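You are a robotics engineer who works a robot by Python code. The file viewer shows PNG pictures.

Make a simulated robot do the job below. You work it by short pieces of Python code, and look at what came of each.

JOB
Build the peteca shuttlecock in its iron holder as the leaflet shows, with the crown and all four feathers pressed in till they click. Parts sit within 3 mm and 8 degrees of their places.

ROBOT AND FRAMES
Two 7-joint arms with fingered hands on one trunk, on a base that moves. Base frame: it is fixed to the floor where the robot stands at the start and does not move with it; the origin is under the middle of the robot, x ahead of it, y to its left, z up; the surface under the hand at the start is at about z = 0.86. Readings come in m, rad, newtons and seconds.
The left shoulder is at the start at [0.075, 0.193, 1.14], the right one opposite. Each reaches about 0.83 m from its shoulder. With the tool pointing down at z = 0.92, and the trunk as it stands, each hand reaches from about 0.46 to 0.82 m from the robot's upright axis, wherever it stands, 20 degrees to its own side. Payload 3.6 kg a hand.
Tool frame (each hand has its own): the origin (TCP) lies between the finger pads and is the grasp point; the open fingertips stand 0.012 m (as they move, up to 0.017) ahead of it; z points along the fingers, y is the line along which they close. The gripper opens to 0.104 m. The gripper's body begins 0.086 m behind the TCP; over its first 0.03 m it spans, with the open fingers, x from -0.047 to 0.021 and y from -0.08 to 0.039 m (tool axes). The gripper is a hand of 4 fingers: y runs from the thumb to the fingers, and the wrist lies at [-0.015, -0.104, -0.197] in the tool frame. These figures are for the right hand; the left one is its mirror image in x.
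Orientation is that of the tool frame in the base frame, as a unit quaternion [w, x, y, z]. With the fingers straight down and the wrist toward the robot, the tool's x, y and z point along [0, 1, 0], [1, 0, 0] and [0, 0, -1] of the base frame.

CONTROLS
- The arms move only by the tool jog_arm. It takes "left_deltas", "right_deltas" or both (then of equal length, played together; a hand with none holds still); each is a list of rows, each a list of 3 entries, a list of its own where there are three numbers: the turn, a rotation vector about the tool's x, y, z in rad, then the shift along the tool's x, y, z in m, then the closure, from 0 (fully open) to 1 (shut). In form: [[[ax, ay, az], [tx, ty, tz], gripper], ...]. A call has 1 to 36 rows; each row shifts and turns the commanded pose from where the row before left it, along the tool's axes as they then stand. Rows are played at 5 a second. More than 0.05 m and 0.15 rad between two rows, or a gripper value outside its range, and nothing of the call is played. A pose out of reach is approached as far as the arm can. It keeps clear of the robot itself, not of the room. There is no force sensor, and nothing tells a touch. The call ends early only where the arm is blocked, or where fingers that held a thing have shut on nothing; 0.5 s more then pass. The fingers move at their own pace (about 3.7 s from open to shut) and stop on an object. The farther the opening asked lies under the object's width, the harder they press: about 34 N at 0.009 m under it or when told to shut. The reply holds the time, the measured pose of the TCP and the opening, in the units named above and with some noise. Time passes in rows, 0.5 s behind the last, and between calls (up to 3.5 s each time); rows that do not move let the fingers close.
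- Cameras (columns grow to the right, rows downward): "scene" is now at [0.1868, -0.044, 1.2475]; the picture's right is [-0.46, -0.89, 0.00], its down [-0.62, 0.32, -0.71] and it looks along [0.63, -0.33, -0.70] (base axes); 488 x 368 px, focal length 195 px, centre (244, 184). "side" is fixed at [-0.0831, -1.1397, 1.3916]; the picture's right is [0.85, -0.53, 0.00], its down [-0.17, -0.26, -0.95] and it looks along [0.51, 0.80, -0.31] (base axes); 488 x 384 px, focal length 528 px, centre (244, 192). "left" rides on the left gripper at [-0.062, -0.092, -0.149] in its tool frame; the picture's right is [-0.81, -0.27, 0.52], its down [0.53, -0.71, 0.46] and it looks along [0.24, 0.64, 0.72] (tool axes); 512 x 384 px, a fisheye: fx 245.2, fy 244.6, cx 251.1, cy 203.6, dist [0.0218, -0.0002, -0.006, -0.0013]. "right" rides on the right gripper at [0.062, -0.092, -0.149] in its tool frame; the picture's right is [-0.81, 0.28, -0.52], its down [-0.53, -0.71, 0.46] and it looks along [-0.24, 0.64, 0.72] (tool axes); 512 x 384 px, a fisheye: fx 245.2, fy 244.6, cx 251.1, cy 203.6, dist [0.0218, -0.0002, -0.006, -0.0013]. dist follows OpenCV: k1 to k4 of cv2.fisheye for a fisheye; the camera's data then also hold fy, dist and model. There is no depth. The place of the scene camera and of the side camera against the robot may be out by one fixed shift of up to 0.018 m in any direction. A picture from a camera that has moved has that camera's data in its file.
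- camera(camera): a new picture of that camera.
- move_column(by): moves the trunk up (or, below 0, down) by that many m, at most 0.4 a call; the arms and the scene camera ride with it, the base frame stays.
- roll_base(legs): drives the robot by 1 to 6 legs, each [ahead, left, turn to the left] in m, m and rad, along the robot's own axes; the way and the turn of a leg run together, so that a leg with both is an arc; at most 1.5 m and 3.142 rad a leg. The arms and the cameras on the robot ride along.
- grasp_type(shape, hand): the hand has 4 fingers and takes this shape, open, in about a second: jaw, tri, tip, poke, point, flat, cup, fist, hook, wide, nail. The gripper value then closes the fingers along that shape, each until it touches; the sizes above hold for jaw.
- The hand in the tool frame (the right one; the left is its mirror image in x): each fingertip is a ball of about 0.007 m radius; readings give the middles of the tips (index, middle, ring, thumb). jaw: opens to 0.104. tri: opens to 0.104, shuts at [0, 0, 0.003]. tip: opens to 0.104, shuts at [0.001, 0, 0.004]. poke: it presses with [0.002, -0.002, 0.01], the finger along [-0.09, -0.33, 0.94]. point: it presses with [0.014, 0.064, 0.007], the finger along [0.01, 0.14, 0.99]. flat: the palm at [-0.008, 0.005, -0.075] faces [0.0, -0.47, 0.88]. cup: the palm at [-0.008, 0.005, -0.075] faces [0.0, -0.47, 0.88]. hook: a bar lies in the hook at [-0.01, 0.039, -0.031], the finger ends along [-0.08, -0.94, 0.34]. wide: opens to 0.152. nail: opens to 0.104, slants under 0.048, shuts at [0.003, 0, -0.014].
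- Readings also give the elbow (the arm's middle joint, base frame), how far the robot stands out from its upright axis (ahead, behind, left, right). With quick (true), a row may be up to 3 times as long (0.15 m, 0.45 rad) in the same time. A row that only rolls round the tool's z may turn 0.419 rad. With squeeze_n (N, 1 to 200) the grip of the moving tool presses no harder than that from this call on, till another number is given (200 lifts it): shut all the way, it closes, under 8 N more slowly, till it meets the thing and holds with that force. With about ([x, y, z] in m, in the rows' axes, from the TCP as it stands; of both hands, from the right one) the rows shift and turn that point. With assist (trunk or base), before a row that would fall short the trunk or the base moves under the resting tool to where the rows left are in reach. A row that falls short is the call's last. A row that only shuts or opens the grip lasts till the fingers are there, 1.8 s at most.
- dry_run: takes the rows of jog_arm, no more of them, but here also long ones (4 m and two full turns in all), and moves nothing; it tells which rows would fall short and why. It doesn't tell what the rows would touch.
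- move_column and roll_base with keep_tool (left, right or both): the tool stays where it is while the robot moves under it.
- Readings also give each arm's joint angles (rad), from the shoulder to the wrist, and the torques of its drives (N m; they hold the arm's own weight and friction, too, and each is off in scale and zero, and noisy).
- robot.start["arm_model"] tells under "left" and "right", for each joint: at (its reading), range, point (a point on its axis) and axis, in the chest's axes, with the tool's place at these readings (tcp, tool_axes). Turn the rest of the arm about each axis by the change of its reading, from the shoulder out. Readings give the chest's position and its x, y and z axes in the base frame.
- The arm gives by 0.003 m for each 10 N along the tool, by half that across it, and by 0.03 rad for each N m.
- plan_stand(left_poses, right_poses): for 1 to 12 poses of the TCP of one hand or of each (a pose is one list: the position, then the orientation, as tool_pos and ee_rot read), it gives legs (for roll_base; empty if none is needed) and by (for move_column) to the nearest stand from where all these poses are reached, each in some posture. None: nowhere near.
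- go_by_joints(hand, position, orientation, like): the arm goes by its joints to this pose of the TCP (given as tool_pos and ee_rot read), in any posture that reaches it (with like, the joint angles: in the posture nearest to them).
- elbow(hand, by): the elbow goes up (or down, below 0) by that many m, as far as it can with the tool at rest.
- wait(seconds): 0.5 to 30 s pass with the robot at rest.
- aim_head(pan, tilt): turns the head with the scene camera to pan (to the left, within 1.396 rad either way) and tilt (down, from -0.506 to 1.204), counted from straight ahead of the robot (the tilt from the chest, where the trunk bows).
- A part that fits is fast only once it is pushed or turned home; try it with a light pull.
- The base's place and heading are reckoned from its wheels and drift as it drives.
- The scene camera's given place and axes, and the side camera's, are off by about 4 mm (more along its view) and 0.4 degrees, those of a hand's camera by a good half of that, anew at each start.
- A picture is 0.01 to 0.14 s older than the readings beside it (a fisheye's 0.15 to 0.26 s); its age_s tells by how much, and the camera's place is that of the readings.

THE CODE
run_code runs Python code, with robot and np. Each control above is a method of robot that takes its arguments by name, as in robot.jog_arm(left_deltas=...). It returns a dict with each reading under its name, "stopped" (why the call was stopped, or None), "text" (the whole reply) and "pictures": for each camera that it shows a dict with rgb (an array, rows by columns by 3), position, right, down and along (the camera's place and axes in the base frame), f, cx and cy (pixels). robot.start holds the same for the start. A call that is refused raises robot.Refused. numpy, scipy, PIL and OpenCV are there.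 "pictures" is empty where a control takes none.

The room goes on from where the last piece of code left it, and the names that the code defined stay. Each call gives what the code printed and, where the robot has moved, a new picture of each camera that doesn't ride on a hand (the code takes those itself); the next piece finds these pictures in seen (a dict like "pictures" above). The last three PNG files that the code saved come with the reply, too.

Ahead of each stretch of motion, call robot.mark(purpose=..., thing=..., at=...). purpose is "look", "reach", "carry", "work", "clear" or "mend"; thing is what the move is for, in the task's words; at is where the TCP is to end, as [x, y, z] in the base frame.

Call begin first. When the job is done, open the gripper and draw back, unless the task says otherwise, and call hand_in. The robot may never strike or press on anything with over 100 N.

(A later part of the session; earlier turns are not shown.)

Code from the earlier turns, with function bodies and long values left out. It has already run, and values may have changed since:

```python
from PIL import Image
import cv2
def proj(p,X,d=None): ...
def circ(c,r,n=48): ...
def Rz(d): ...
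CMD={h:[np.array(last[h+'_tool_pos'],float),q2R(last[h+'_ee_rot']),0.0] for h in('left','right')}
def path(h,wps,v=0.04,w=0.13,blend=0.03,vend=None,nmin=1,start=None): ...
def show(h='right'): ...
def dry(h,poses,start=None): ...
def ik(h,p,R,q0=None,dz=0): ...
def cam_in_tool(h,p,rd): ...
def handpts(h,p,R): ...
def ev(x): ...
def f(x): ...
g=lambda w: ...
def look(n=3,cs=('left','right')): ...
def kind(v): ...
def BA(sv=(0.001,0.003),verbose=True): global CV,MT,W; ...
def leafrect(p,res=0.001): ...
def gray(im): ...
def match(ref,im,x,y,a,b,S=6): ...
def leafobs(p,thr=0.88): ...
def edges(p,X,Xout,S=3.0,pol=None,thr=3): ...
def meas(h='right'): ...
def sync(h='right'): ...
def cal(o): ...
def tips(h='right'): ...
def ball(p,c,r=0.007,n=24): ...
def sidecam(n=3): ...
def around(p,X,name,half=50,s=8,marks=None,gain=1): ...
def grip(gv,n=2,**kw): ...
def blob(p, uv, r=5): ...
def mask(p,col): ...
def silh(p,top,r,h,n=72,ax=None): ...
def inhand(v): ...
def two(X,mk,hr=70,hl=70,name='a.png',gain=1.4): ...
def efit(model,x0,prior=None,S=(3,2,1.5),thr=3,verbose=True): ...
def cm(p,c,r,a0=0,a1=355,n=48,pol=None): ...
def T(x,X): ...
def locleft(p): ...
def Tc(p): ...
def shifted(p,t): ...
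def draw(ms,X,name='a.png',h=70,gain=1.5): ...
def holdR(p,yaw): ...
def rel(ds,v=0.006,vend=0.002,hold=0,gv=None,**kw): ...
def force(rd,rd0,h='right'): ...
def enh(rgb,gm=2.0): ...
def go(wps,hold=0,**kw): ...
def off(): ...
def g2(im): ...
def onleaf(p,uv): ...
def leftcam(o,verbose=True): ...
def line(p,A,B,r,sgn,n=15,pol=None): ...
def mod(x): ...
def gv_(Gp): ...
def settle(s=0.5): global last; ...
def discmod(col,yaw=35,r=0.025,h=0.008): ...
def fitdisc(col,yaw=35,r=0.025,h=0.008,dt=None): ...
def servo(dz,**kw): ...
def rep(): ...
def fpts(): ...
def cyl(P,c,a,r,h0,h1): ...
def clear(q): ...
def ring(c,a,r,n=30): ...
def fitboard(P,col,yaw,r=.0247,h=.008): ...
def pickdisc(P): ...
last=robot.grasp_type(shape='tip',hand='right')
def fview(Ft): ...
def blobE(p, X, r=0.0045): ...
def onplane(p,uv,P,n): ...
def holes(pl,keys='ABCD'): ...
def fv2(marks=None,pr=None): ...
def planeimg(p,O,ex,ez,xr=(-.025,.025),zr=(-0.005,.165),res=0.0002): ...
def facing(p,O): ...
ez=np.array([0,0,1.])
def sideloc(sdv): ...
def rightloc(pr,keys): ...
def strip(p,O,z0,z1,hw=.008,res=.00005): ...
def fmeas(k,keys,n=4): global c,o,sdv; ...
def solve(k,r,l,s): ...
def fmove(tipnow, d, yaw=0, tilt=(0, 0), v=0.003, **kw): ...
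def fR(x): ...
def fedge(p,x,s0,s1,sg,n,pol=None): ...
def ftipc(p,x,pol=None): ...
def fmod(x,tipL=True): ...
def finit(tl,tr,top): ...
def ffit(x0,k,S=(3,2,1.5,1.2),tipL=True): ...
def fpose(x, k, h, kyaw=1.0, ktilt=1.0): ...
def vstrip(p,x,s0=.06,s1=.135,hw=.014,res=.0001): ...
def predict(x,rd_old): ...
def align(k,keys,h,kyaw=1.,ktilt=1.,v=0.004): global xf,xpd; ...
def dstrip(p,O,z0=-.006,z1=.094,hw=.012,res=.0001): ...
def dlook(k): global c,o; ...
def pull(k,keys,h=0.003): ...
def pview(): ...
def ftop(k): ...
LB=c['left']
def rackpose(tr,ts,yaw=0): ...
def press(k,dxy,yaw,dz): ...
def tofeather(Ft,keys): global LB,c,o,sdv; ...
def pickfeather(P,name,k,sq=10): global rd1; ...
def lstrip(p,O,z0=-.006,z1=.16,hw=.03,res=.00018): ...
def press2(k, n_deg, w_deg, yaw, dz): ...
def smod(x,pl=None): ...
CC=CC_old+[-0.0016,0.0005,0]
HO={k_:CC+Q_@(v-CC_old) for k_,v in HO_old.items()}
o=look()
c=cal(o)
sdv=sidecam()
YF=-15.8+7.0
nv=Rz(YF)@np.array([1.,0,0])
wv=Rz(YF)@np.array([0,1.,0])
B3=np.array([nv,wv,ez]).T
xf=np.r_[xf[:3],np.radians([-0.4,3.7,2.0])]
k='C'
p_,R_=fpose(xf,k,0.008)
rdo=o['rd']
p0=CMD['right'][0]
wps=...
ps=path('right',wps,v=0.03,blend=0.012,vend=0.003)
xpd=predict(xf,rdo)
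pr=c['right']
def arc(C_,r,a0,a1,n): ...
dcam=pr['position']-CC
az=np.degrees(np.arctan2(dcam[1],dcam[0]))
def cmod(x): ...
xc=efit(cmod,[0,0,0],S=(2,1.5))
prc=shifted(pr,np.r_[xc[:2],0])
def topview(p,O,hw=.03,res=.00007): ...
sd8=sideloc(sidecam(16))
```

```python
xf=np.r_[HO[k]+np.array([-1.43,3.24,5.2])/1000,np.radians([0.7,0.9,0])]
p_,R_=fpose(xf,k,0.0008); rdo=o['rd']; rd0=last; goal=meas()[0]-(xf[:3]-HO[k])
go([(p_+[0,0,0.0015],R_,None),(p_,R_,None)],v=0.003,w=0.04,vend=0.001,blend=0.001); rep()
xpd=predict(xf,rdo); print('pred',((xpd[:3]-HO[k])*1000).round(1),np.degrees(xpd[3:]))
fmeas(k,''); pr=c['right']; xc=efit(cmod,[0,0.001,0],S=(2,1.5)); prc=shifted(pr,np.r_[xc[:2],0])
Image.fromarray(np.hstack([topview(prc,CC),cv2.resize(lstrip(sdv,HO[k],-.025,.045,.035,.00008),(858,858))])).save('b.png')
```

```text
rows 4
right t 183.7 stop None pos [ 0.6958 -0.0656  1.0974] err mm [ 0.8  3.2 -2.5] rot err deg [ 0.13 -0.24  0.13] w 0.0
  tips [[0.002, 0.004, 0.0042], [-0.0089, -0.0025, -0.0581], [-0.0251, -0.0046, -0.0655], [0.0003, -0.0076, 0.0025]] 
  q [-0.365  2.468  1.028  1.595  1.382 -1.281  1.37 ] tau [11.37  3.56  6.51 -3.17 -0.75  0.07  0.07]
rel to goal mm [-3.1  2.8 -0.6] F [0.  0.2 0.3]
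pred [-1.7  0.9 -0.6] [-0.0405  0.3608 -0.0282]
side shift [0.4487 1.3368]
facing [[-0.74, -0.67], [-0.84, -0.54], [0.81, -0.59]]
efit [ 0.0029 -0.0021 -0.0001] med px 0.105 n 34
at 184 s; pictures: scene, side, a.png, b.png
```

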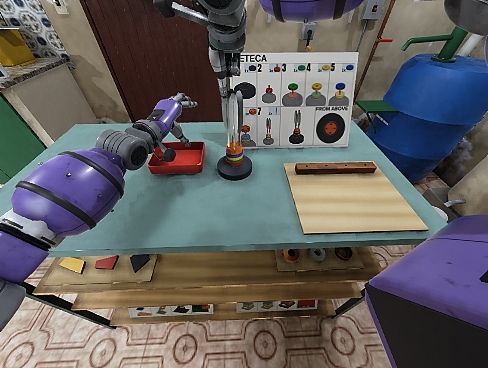

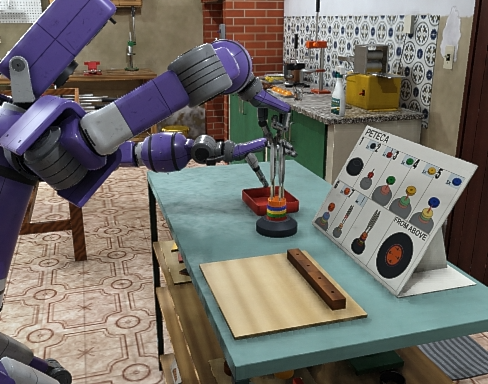

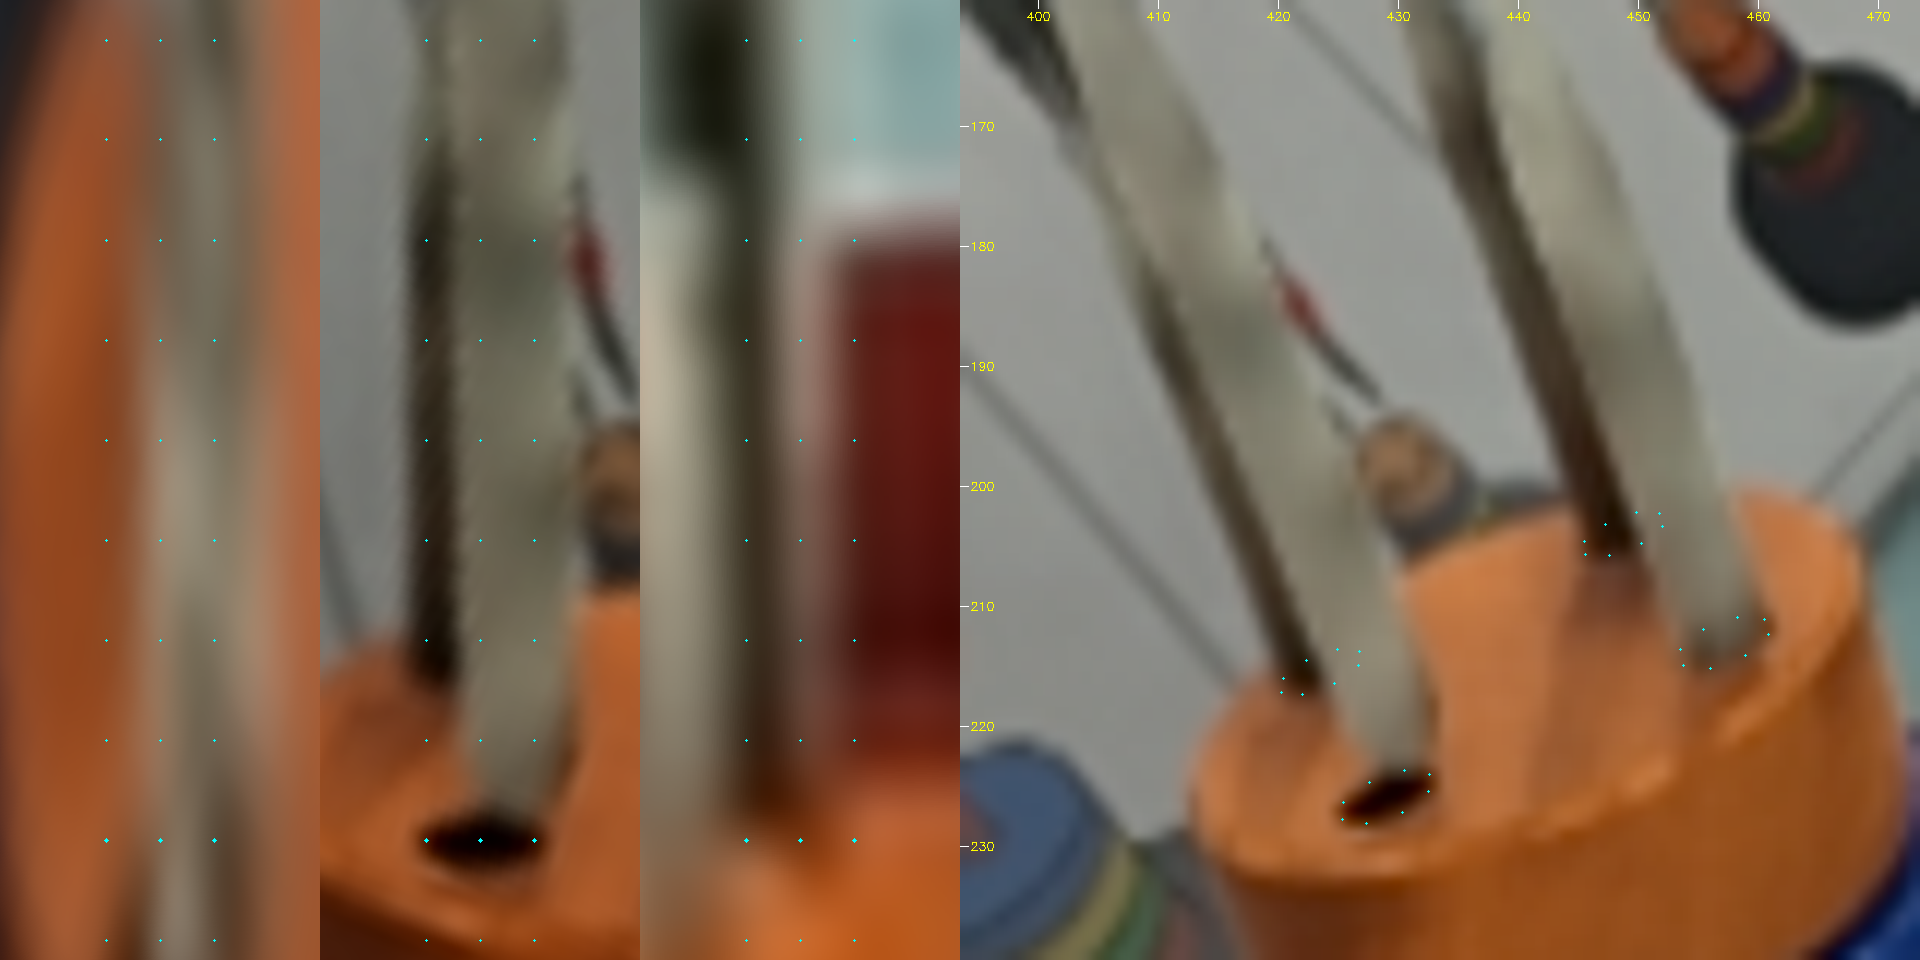

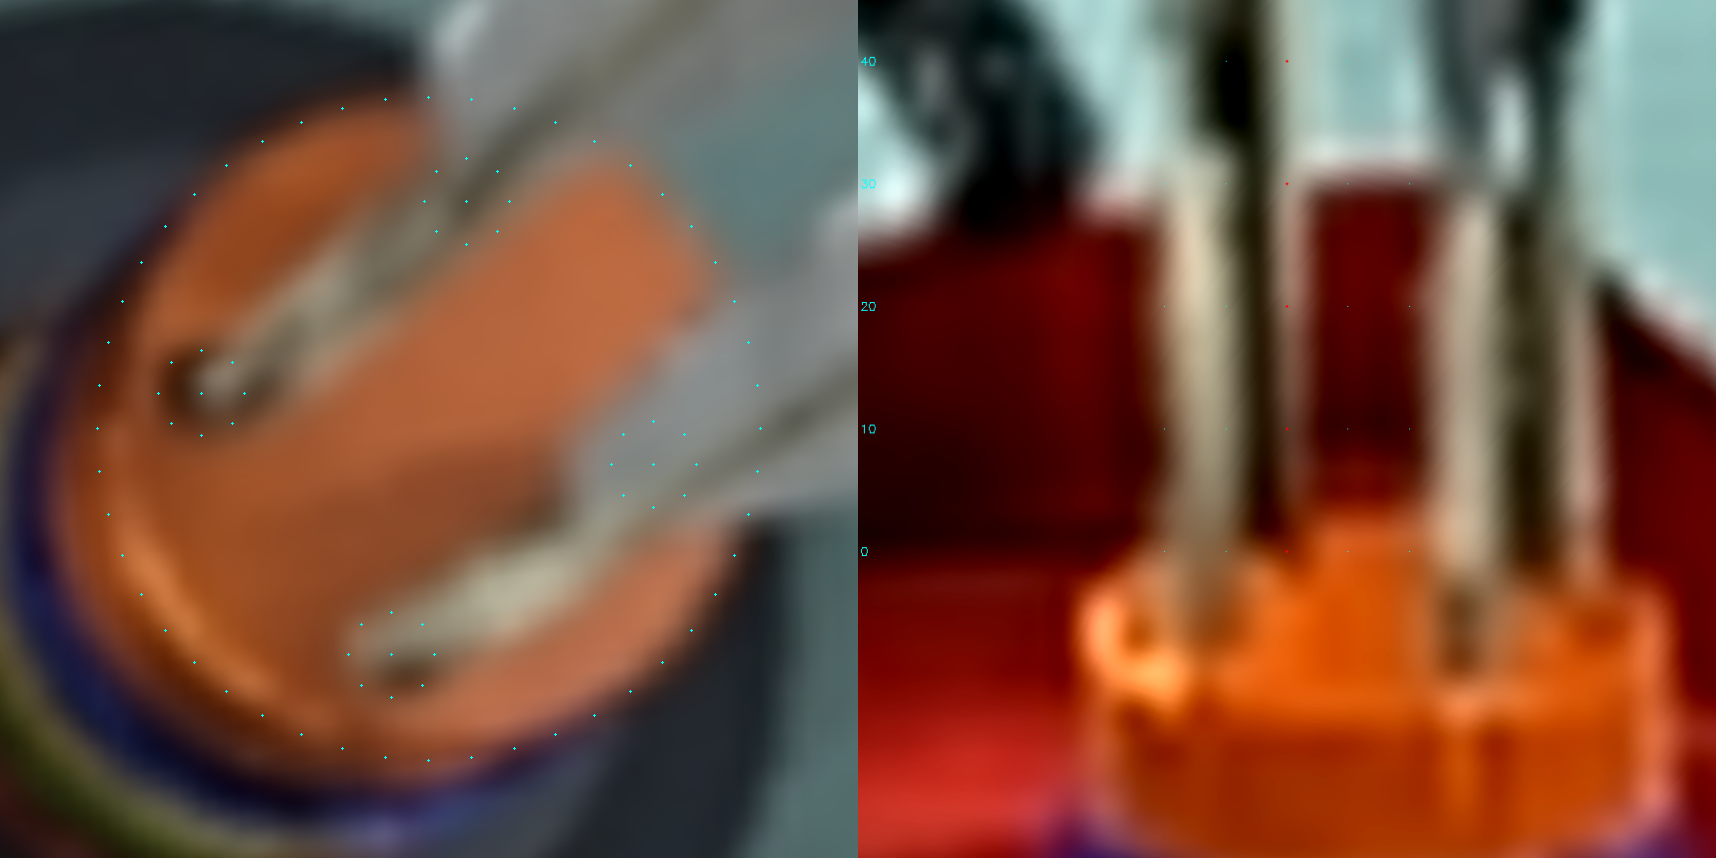

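```python
e=np.array([-1.7,-0.6,1.5])/1000
rd0=last; goal=meas()[0]-e
robot.mark(purpose='work',thing='fourth feather',at=(goal-[0,0,0.014]).tolist())
rel([(1.8,0.5,-0.2),(0,0,-6.8)],v=0.002,vend=0.0015); rep(); fmeas(k,'',3)
pr=c['right']; xc=efit(cmod,[0,0.001,0],S=(2,1.5)); prc=shifted(pr,np.r_[xc[:2],0])
x0=np.r_[HO[k]-[0,0,.004],0,0,0]
Image.fromarray(np.hstack([lstrip(p__,HO[k]) for p__ in (prc,c['left'],sdv)]+[cv2.resize(vstrip(p__,x0),(344,923)) for p__ in (prc,c['left'])])).save('b.png')
print(((tips()[[0,3]]-HO[k])*1000)@B3)
```

```text
right t 185.2 stop None pos [ 0.6974 -0.0671  1.0904] err mm [ 0.6  1.2 -2.5] rot err deg [ 0.26 -0.43  0.28] w 0.0
  tips [[0.002, 0.004, 0.0042], [-0.0089, -0.0025, -0.0581], [-0.0251, -0.0046, -0.0655], [0.0003, -0.0076, 0.0025]] 
  q [-0.375  2.468  1.021  1.597  1.372 -1.269  1.379] tau [11.24  2.56  6.53 -2.99 -0.81  0.2   0.07]
rel to goal mm [-0.1 -2.1 -5.5] F [-0.8  0.   0.4]
side shift [0.5514 1.4394]
facing [[-0.75, -0.67], [-0.84, -0.54], [0.81, -0.59]]
efit [ 0.0025 -0.0009 -0.0001] med px 0.16 n 37
angle -130.1 peaks mm [-10.1  -8.3  -1.5   0.5   8. ] [8.1 2.6 3.2 2.2 0.8]
angle -138.8 peaks mm [-9.  -7.9 -1.5  0.2  5.9  7.  10.4 12.9] [ 5.2  6.3  6.3  4.2  3.8  1.   2.  10.7]
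[[  7.1493   3.1782 139.7292]
 [ -4.6675   3.3715 140.5464]]
at 185 s; pictures: scene, side, a.png, b.png
```

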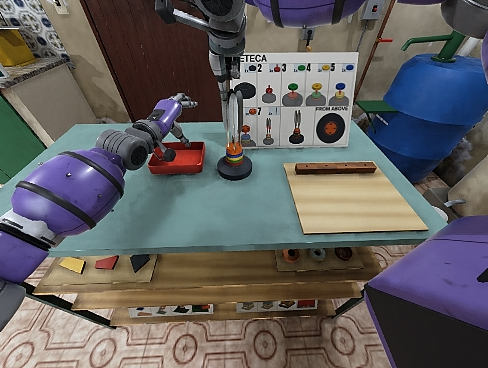

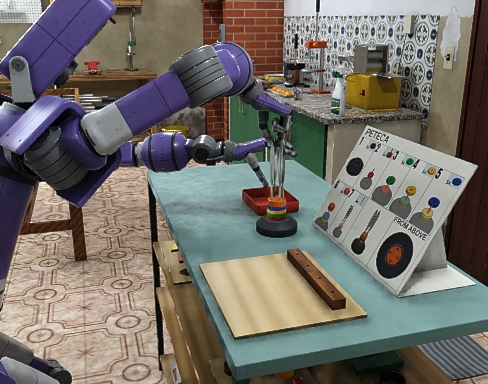

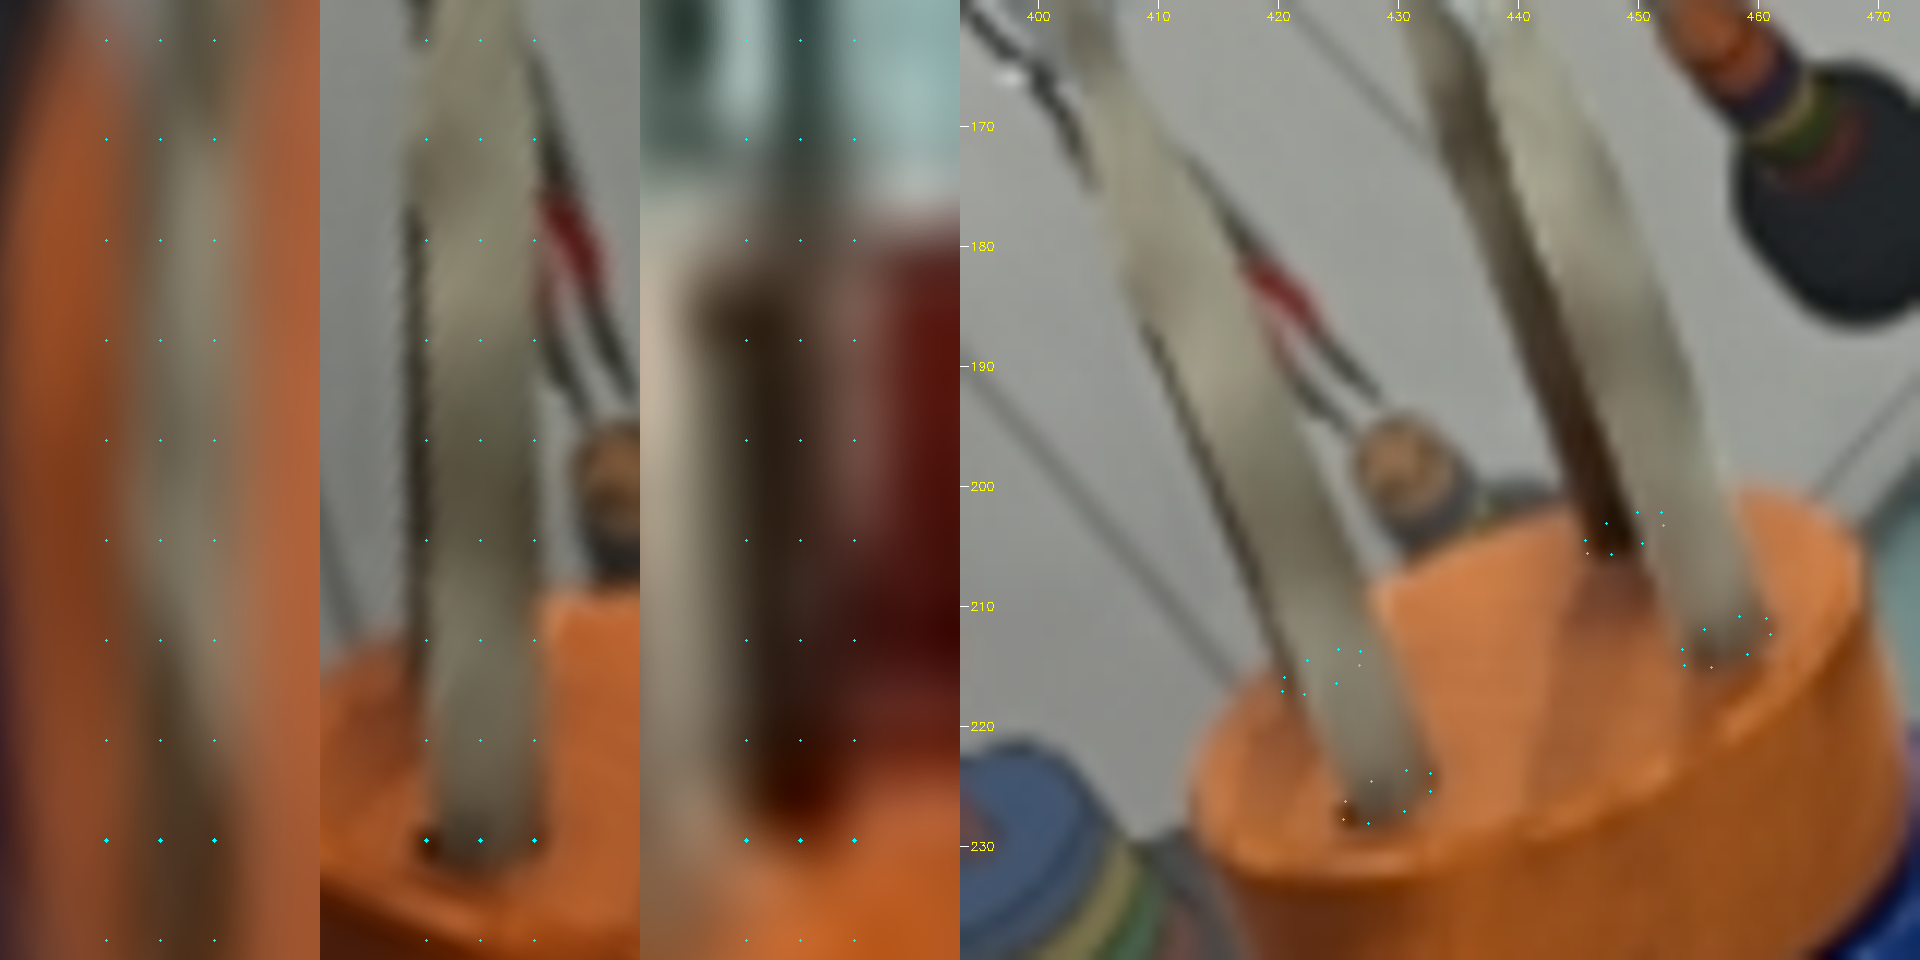

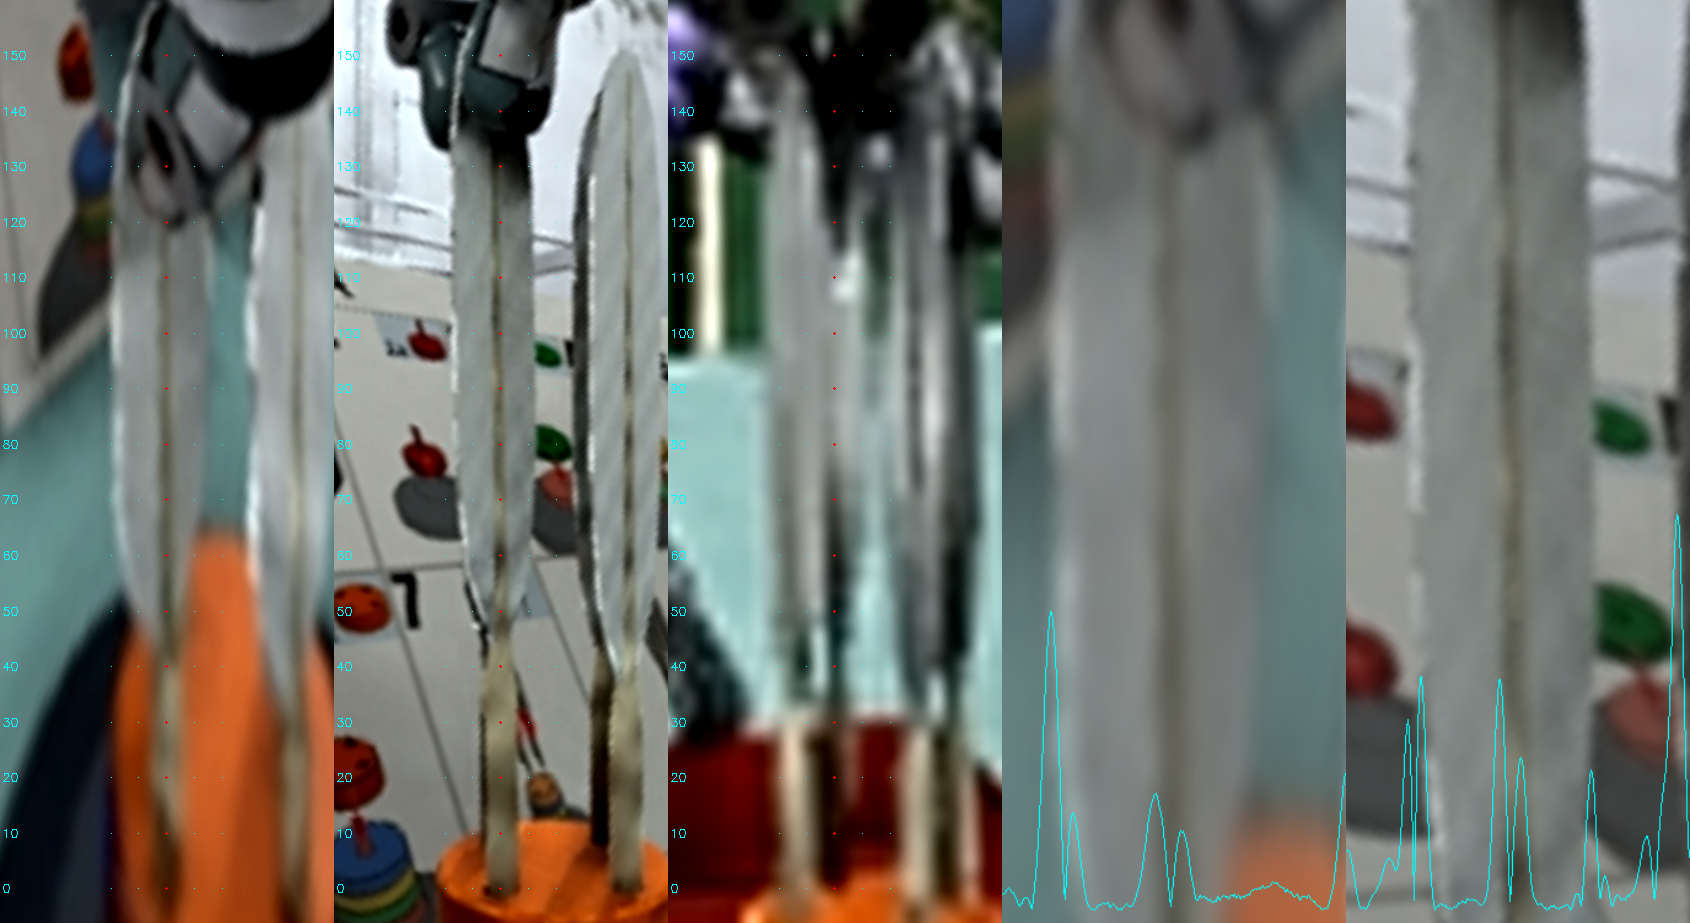

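```python
DS=[dstrip(c['left'],HO[k])]; rd0=last
press2(k,-0.3,0.1,0,16.2); LP_=c['left']
sdv=sideloc(sidecam(6))
Image.fromarray(np.hstack([lstrip(p__,HO[k]) for p__ in (c['right'],c['left'],sdv)])).save('b.png')
```

```text
rows 7
right t 187.1 stop None pos [ 0.6964 -0.0635  1.0829] err mm [0.3 4.5 6.1] rot err deg [-0.43  0.04  0.07] w 0.0
  tips [[0.002, 0.004, 0.0042], [-0.0089, -0.0025, -0.0581], [-0.0251, -0.0046, -0.0655], [0.0004, -0.0076, 0.0015]] 
  q [-0.382  2.463  1.011  1.625  1.34  -1.253  1.417] tau [ 6.28  2.4   2.84 -1.47  0.64 -0.28 -0.22]
rel to goal mm [ -1.1   1.5 -13. ] F [2.3 0.2 9.4]
side shift [0.379  1.2742]
at 187 s; pictures: scene, side, a.png, b.png
```

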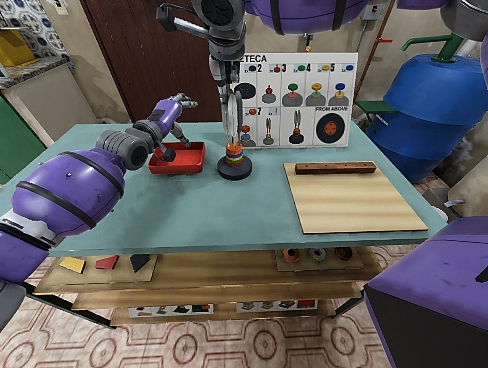

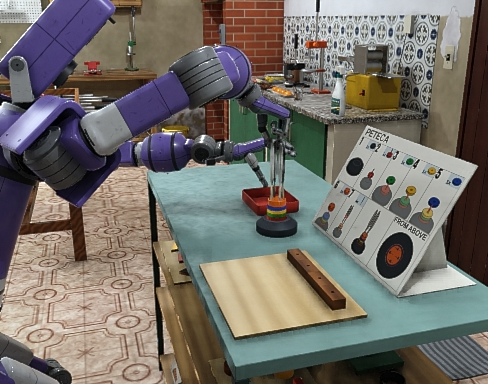

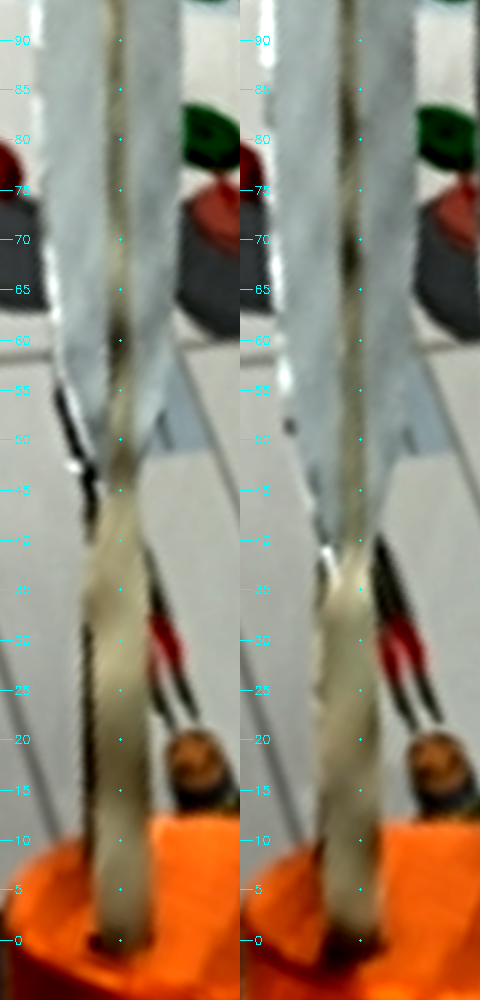

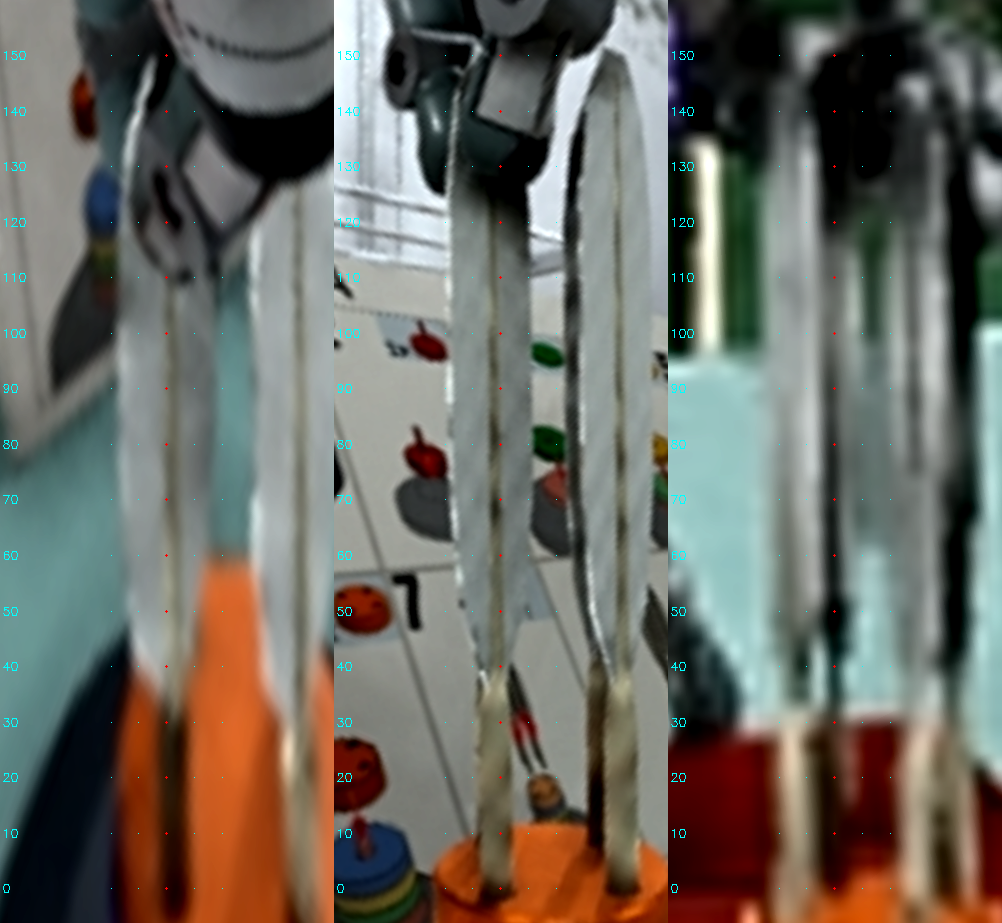

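```python
pull(k,'',0.004)
```

```text
right t 188.3 stop None pos [ 0.696  -0.0665  1.0866] err mm [-0.1  1.5 -1.3] rot err deg [ 0.09 -0.3   0.22] w 0.0
  tips [[0.002, 0.004, 0.0042], [-0.0089, -0.0025, -0.0581], [-0.0251, -0.0046, -0.0655], [0.0004, -0.0078, 0.0018]] 
  q [-0.375  2.464  1.009  1.616  1.356 -1.26   1.401] tau [11.27  3.59  6.78 -3.44 -0.79  0.14  0.07]
rel to goal mm [-1.5 -1.3 -9.1] F [ 0.7 -0.2 -0.9]
at 189 s; pictures: scene, side, a.png, b.png
```

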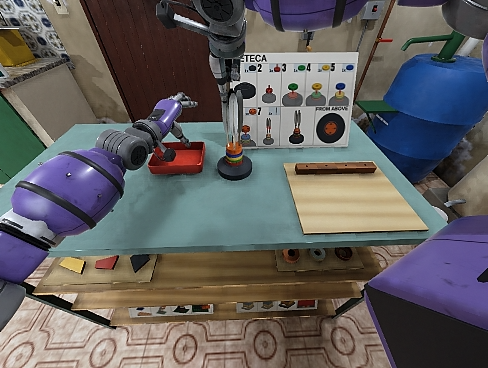

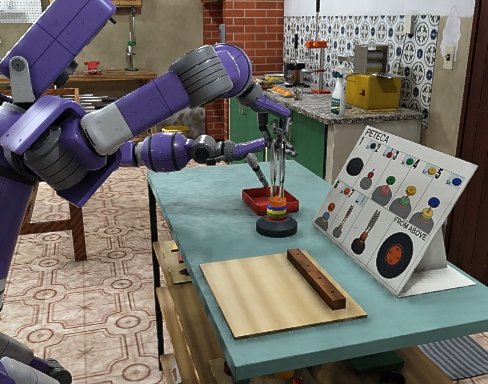

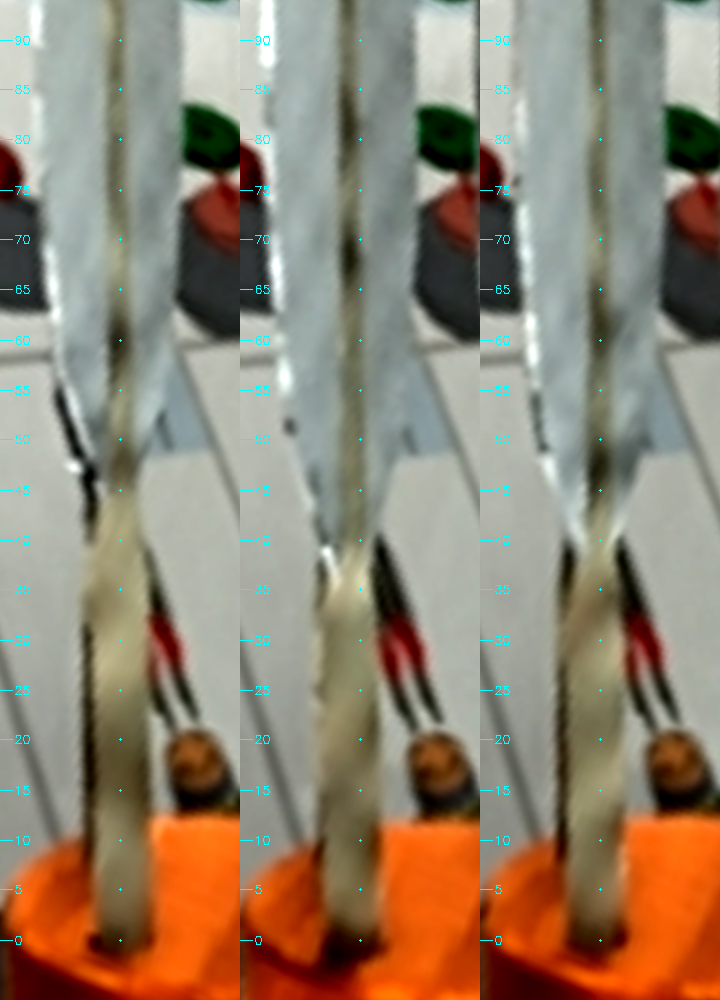

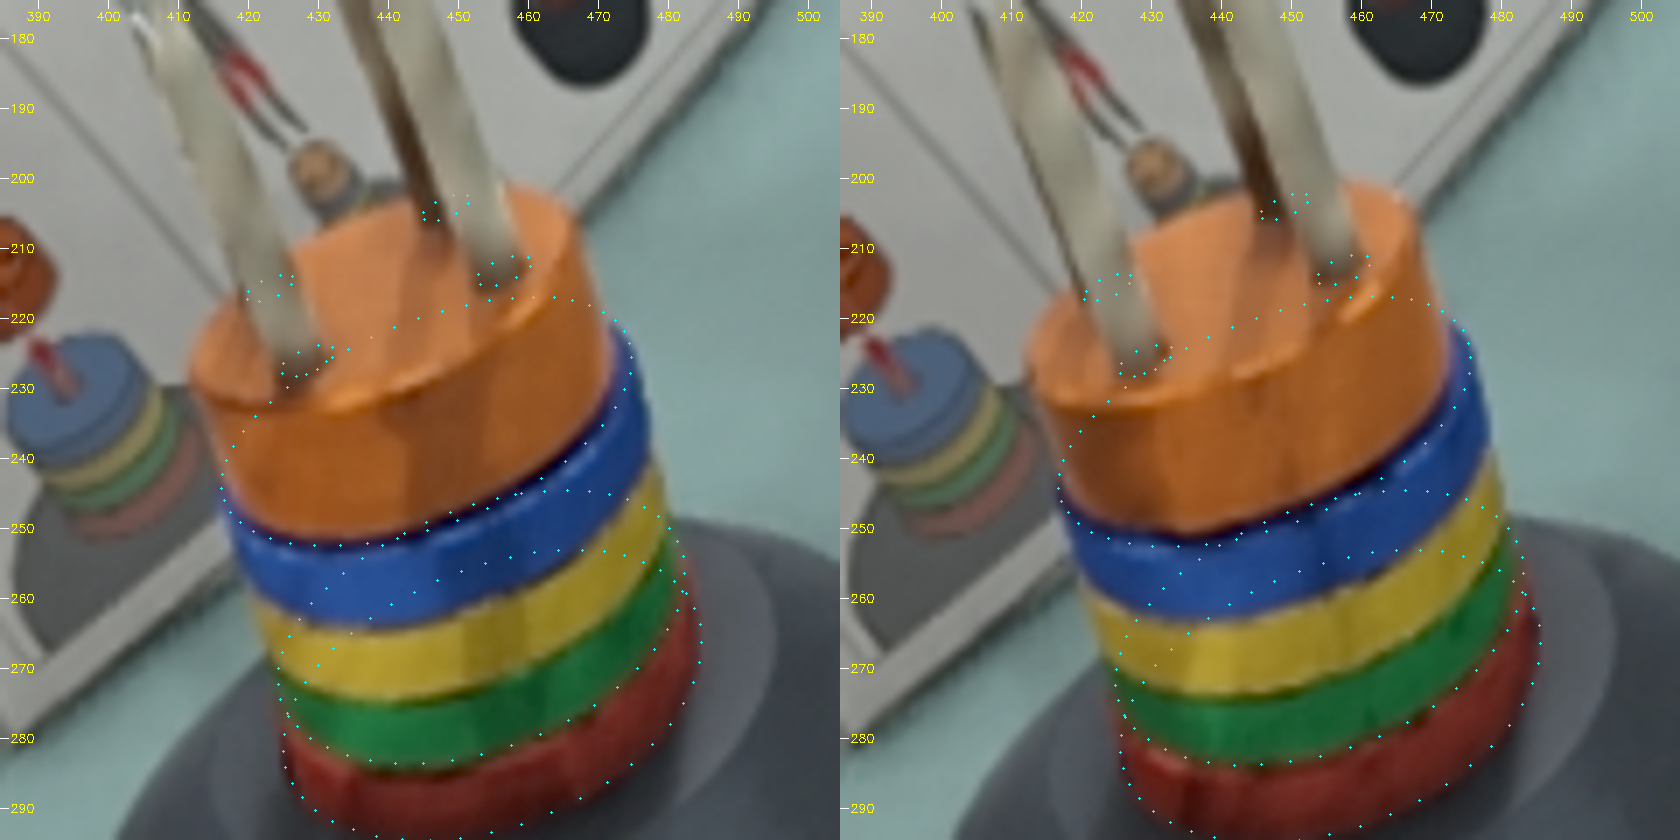

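```python
robot.mark(purpose='work',thing='fourth feather',at=(meas()[0]+[0,0,0.014]).tolist())
rel([(0.3,0,14.5)],v=0.005,vend=0.002); rep(); fmeas(k,'',3)
pr=c['right']; xc=efit(cmod,[0,0.001,0],S=(2,1.5)); prc=shifted(pr,np.r_[xc[:2],0])
Image.fromarray(np.hstack([topview(prc,CC),cv2.resize(lstrip(sdv,HO[k],-.025,.045,.035,.00008),(858,858))])).save('b.png')
Image.fromarray(np.hstack([around(p__,CC+[0,0,.15],None,45,10,None,1.5) for p__ in (LP_,c['left'])])).save('c.png')
```

```text
right t 190.3 stop None pos [ 0.6964 -0.0657  1.1002] err mm [-0.   2.3 -2.2] rot err deg [-0.13 -0.17  0.07] w 0.0
  tips [[0.002, 0.004, 0.0042], [-0.0089, -0.0025, -0.0581], [-0.0251, -0.0046, -0.0655], [0.0004, -0.0078, 0.0018]] 
  q [-0.356  2.471  1.019  1.595  1.381 -1.276  1.372] tau [11.76  3.3   6.68 -3.51 -0.75  0.11  0.01]
rel to goal mm [-1.1 -0.7  4.3] F [ 1.  0. -1.]
side shift [-0.306   1.3854]
facing [[-0.74, -0.67], [-0.84, -0.54], [0.81, -0.59]]
efit [-0.0027  0.0024  0.0009] med px 0.125 n 35
at 191 s; pictures: scene, side, a.png, b.png, c.png
```

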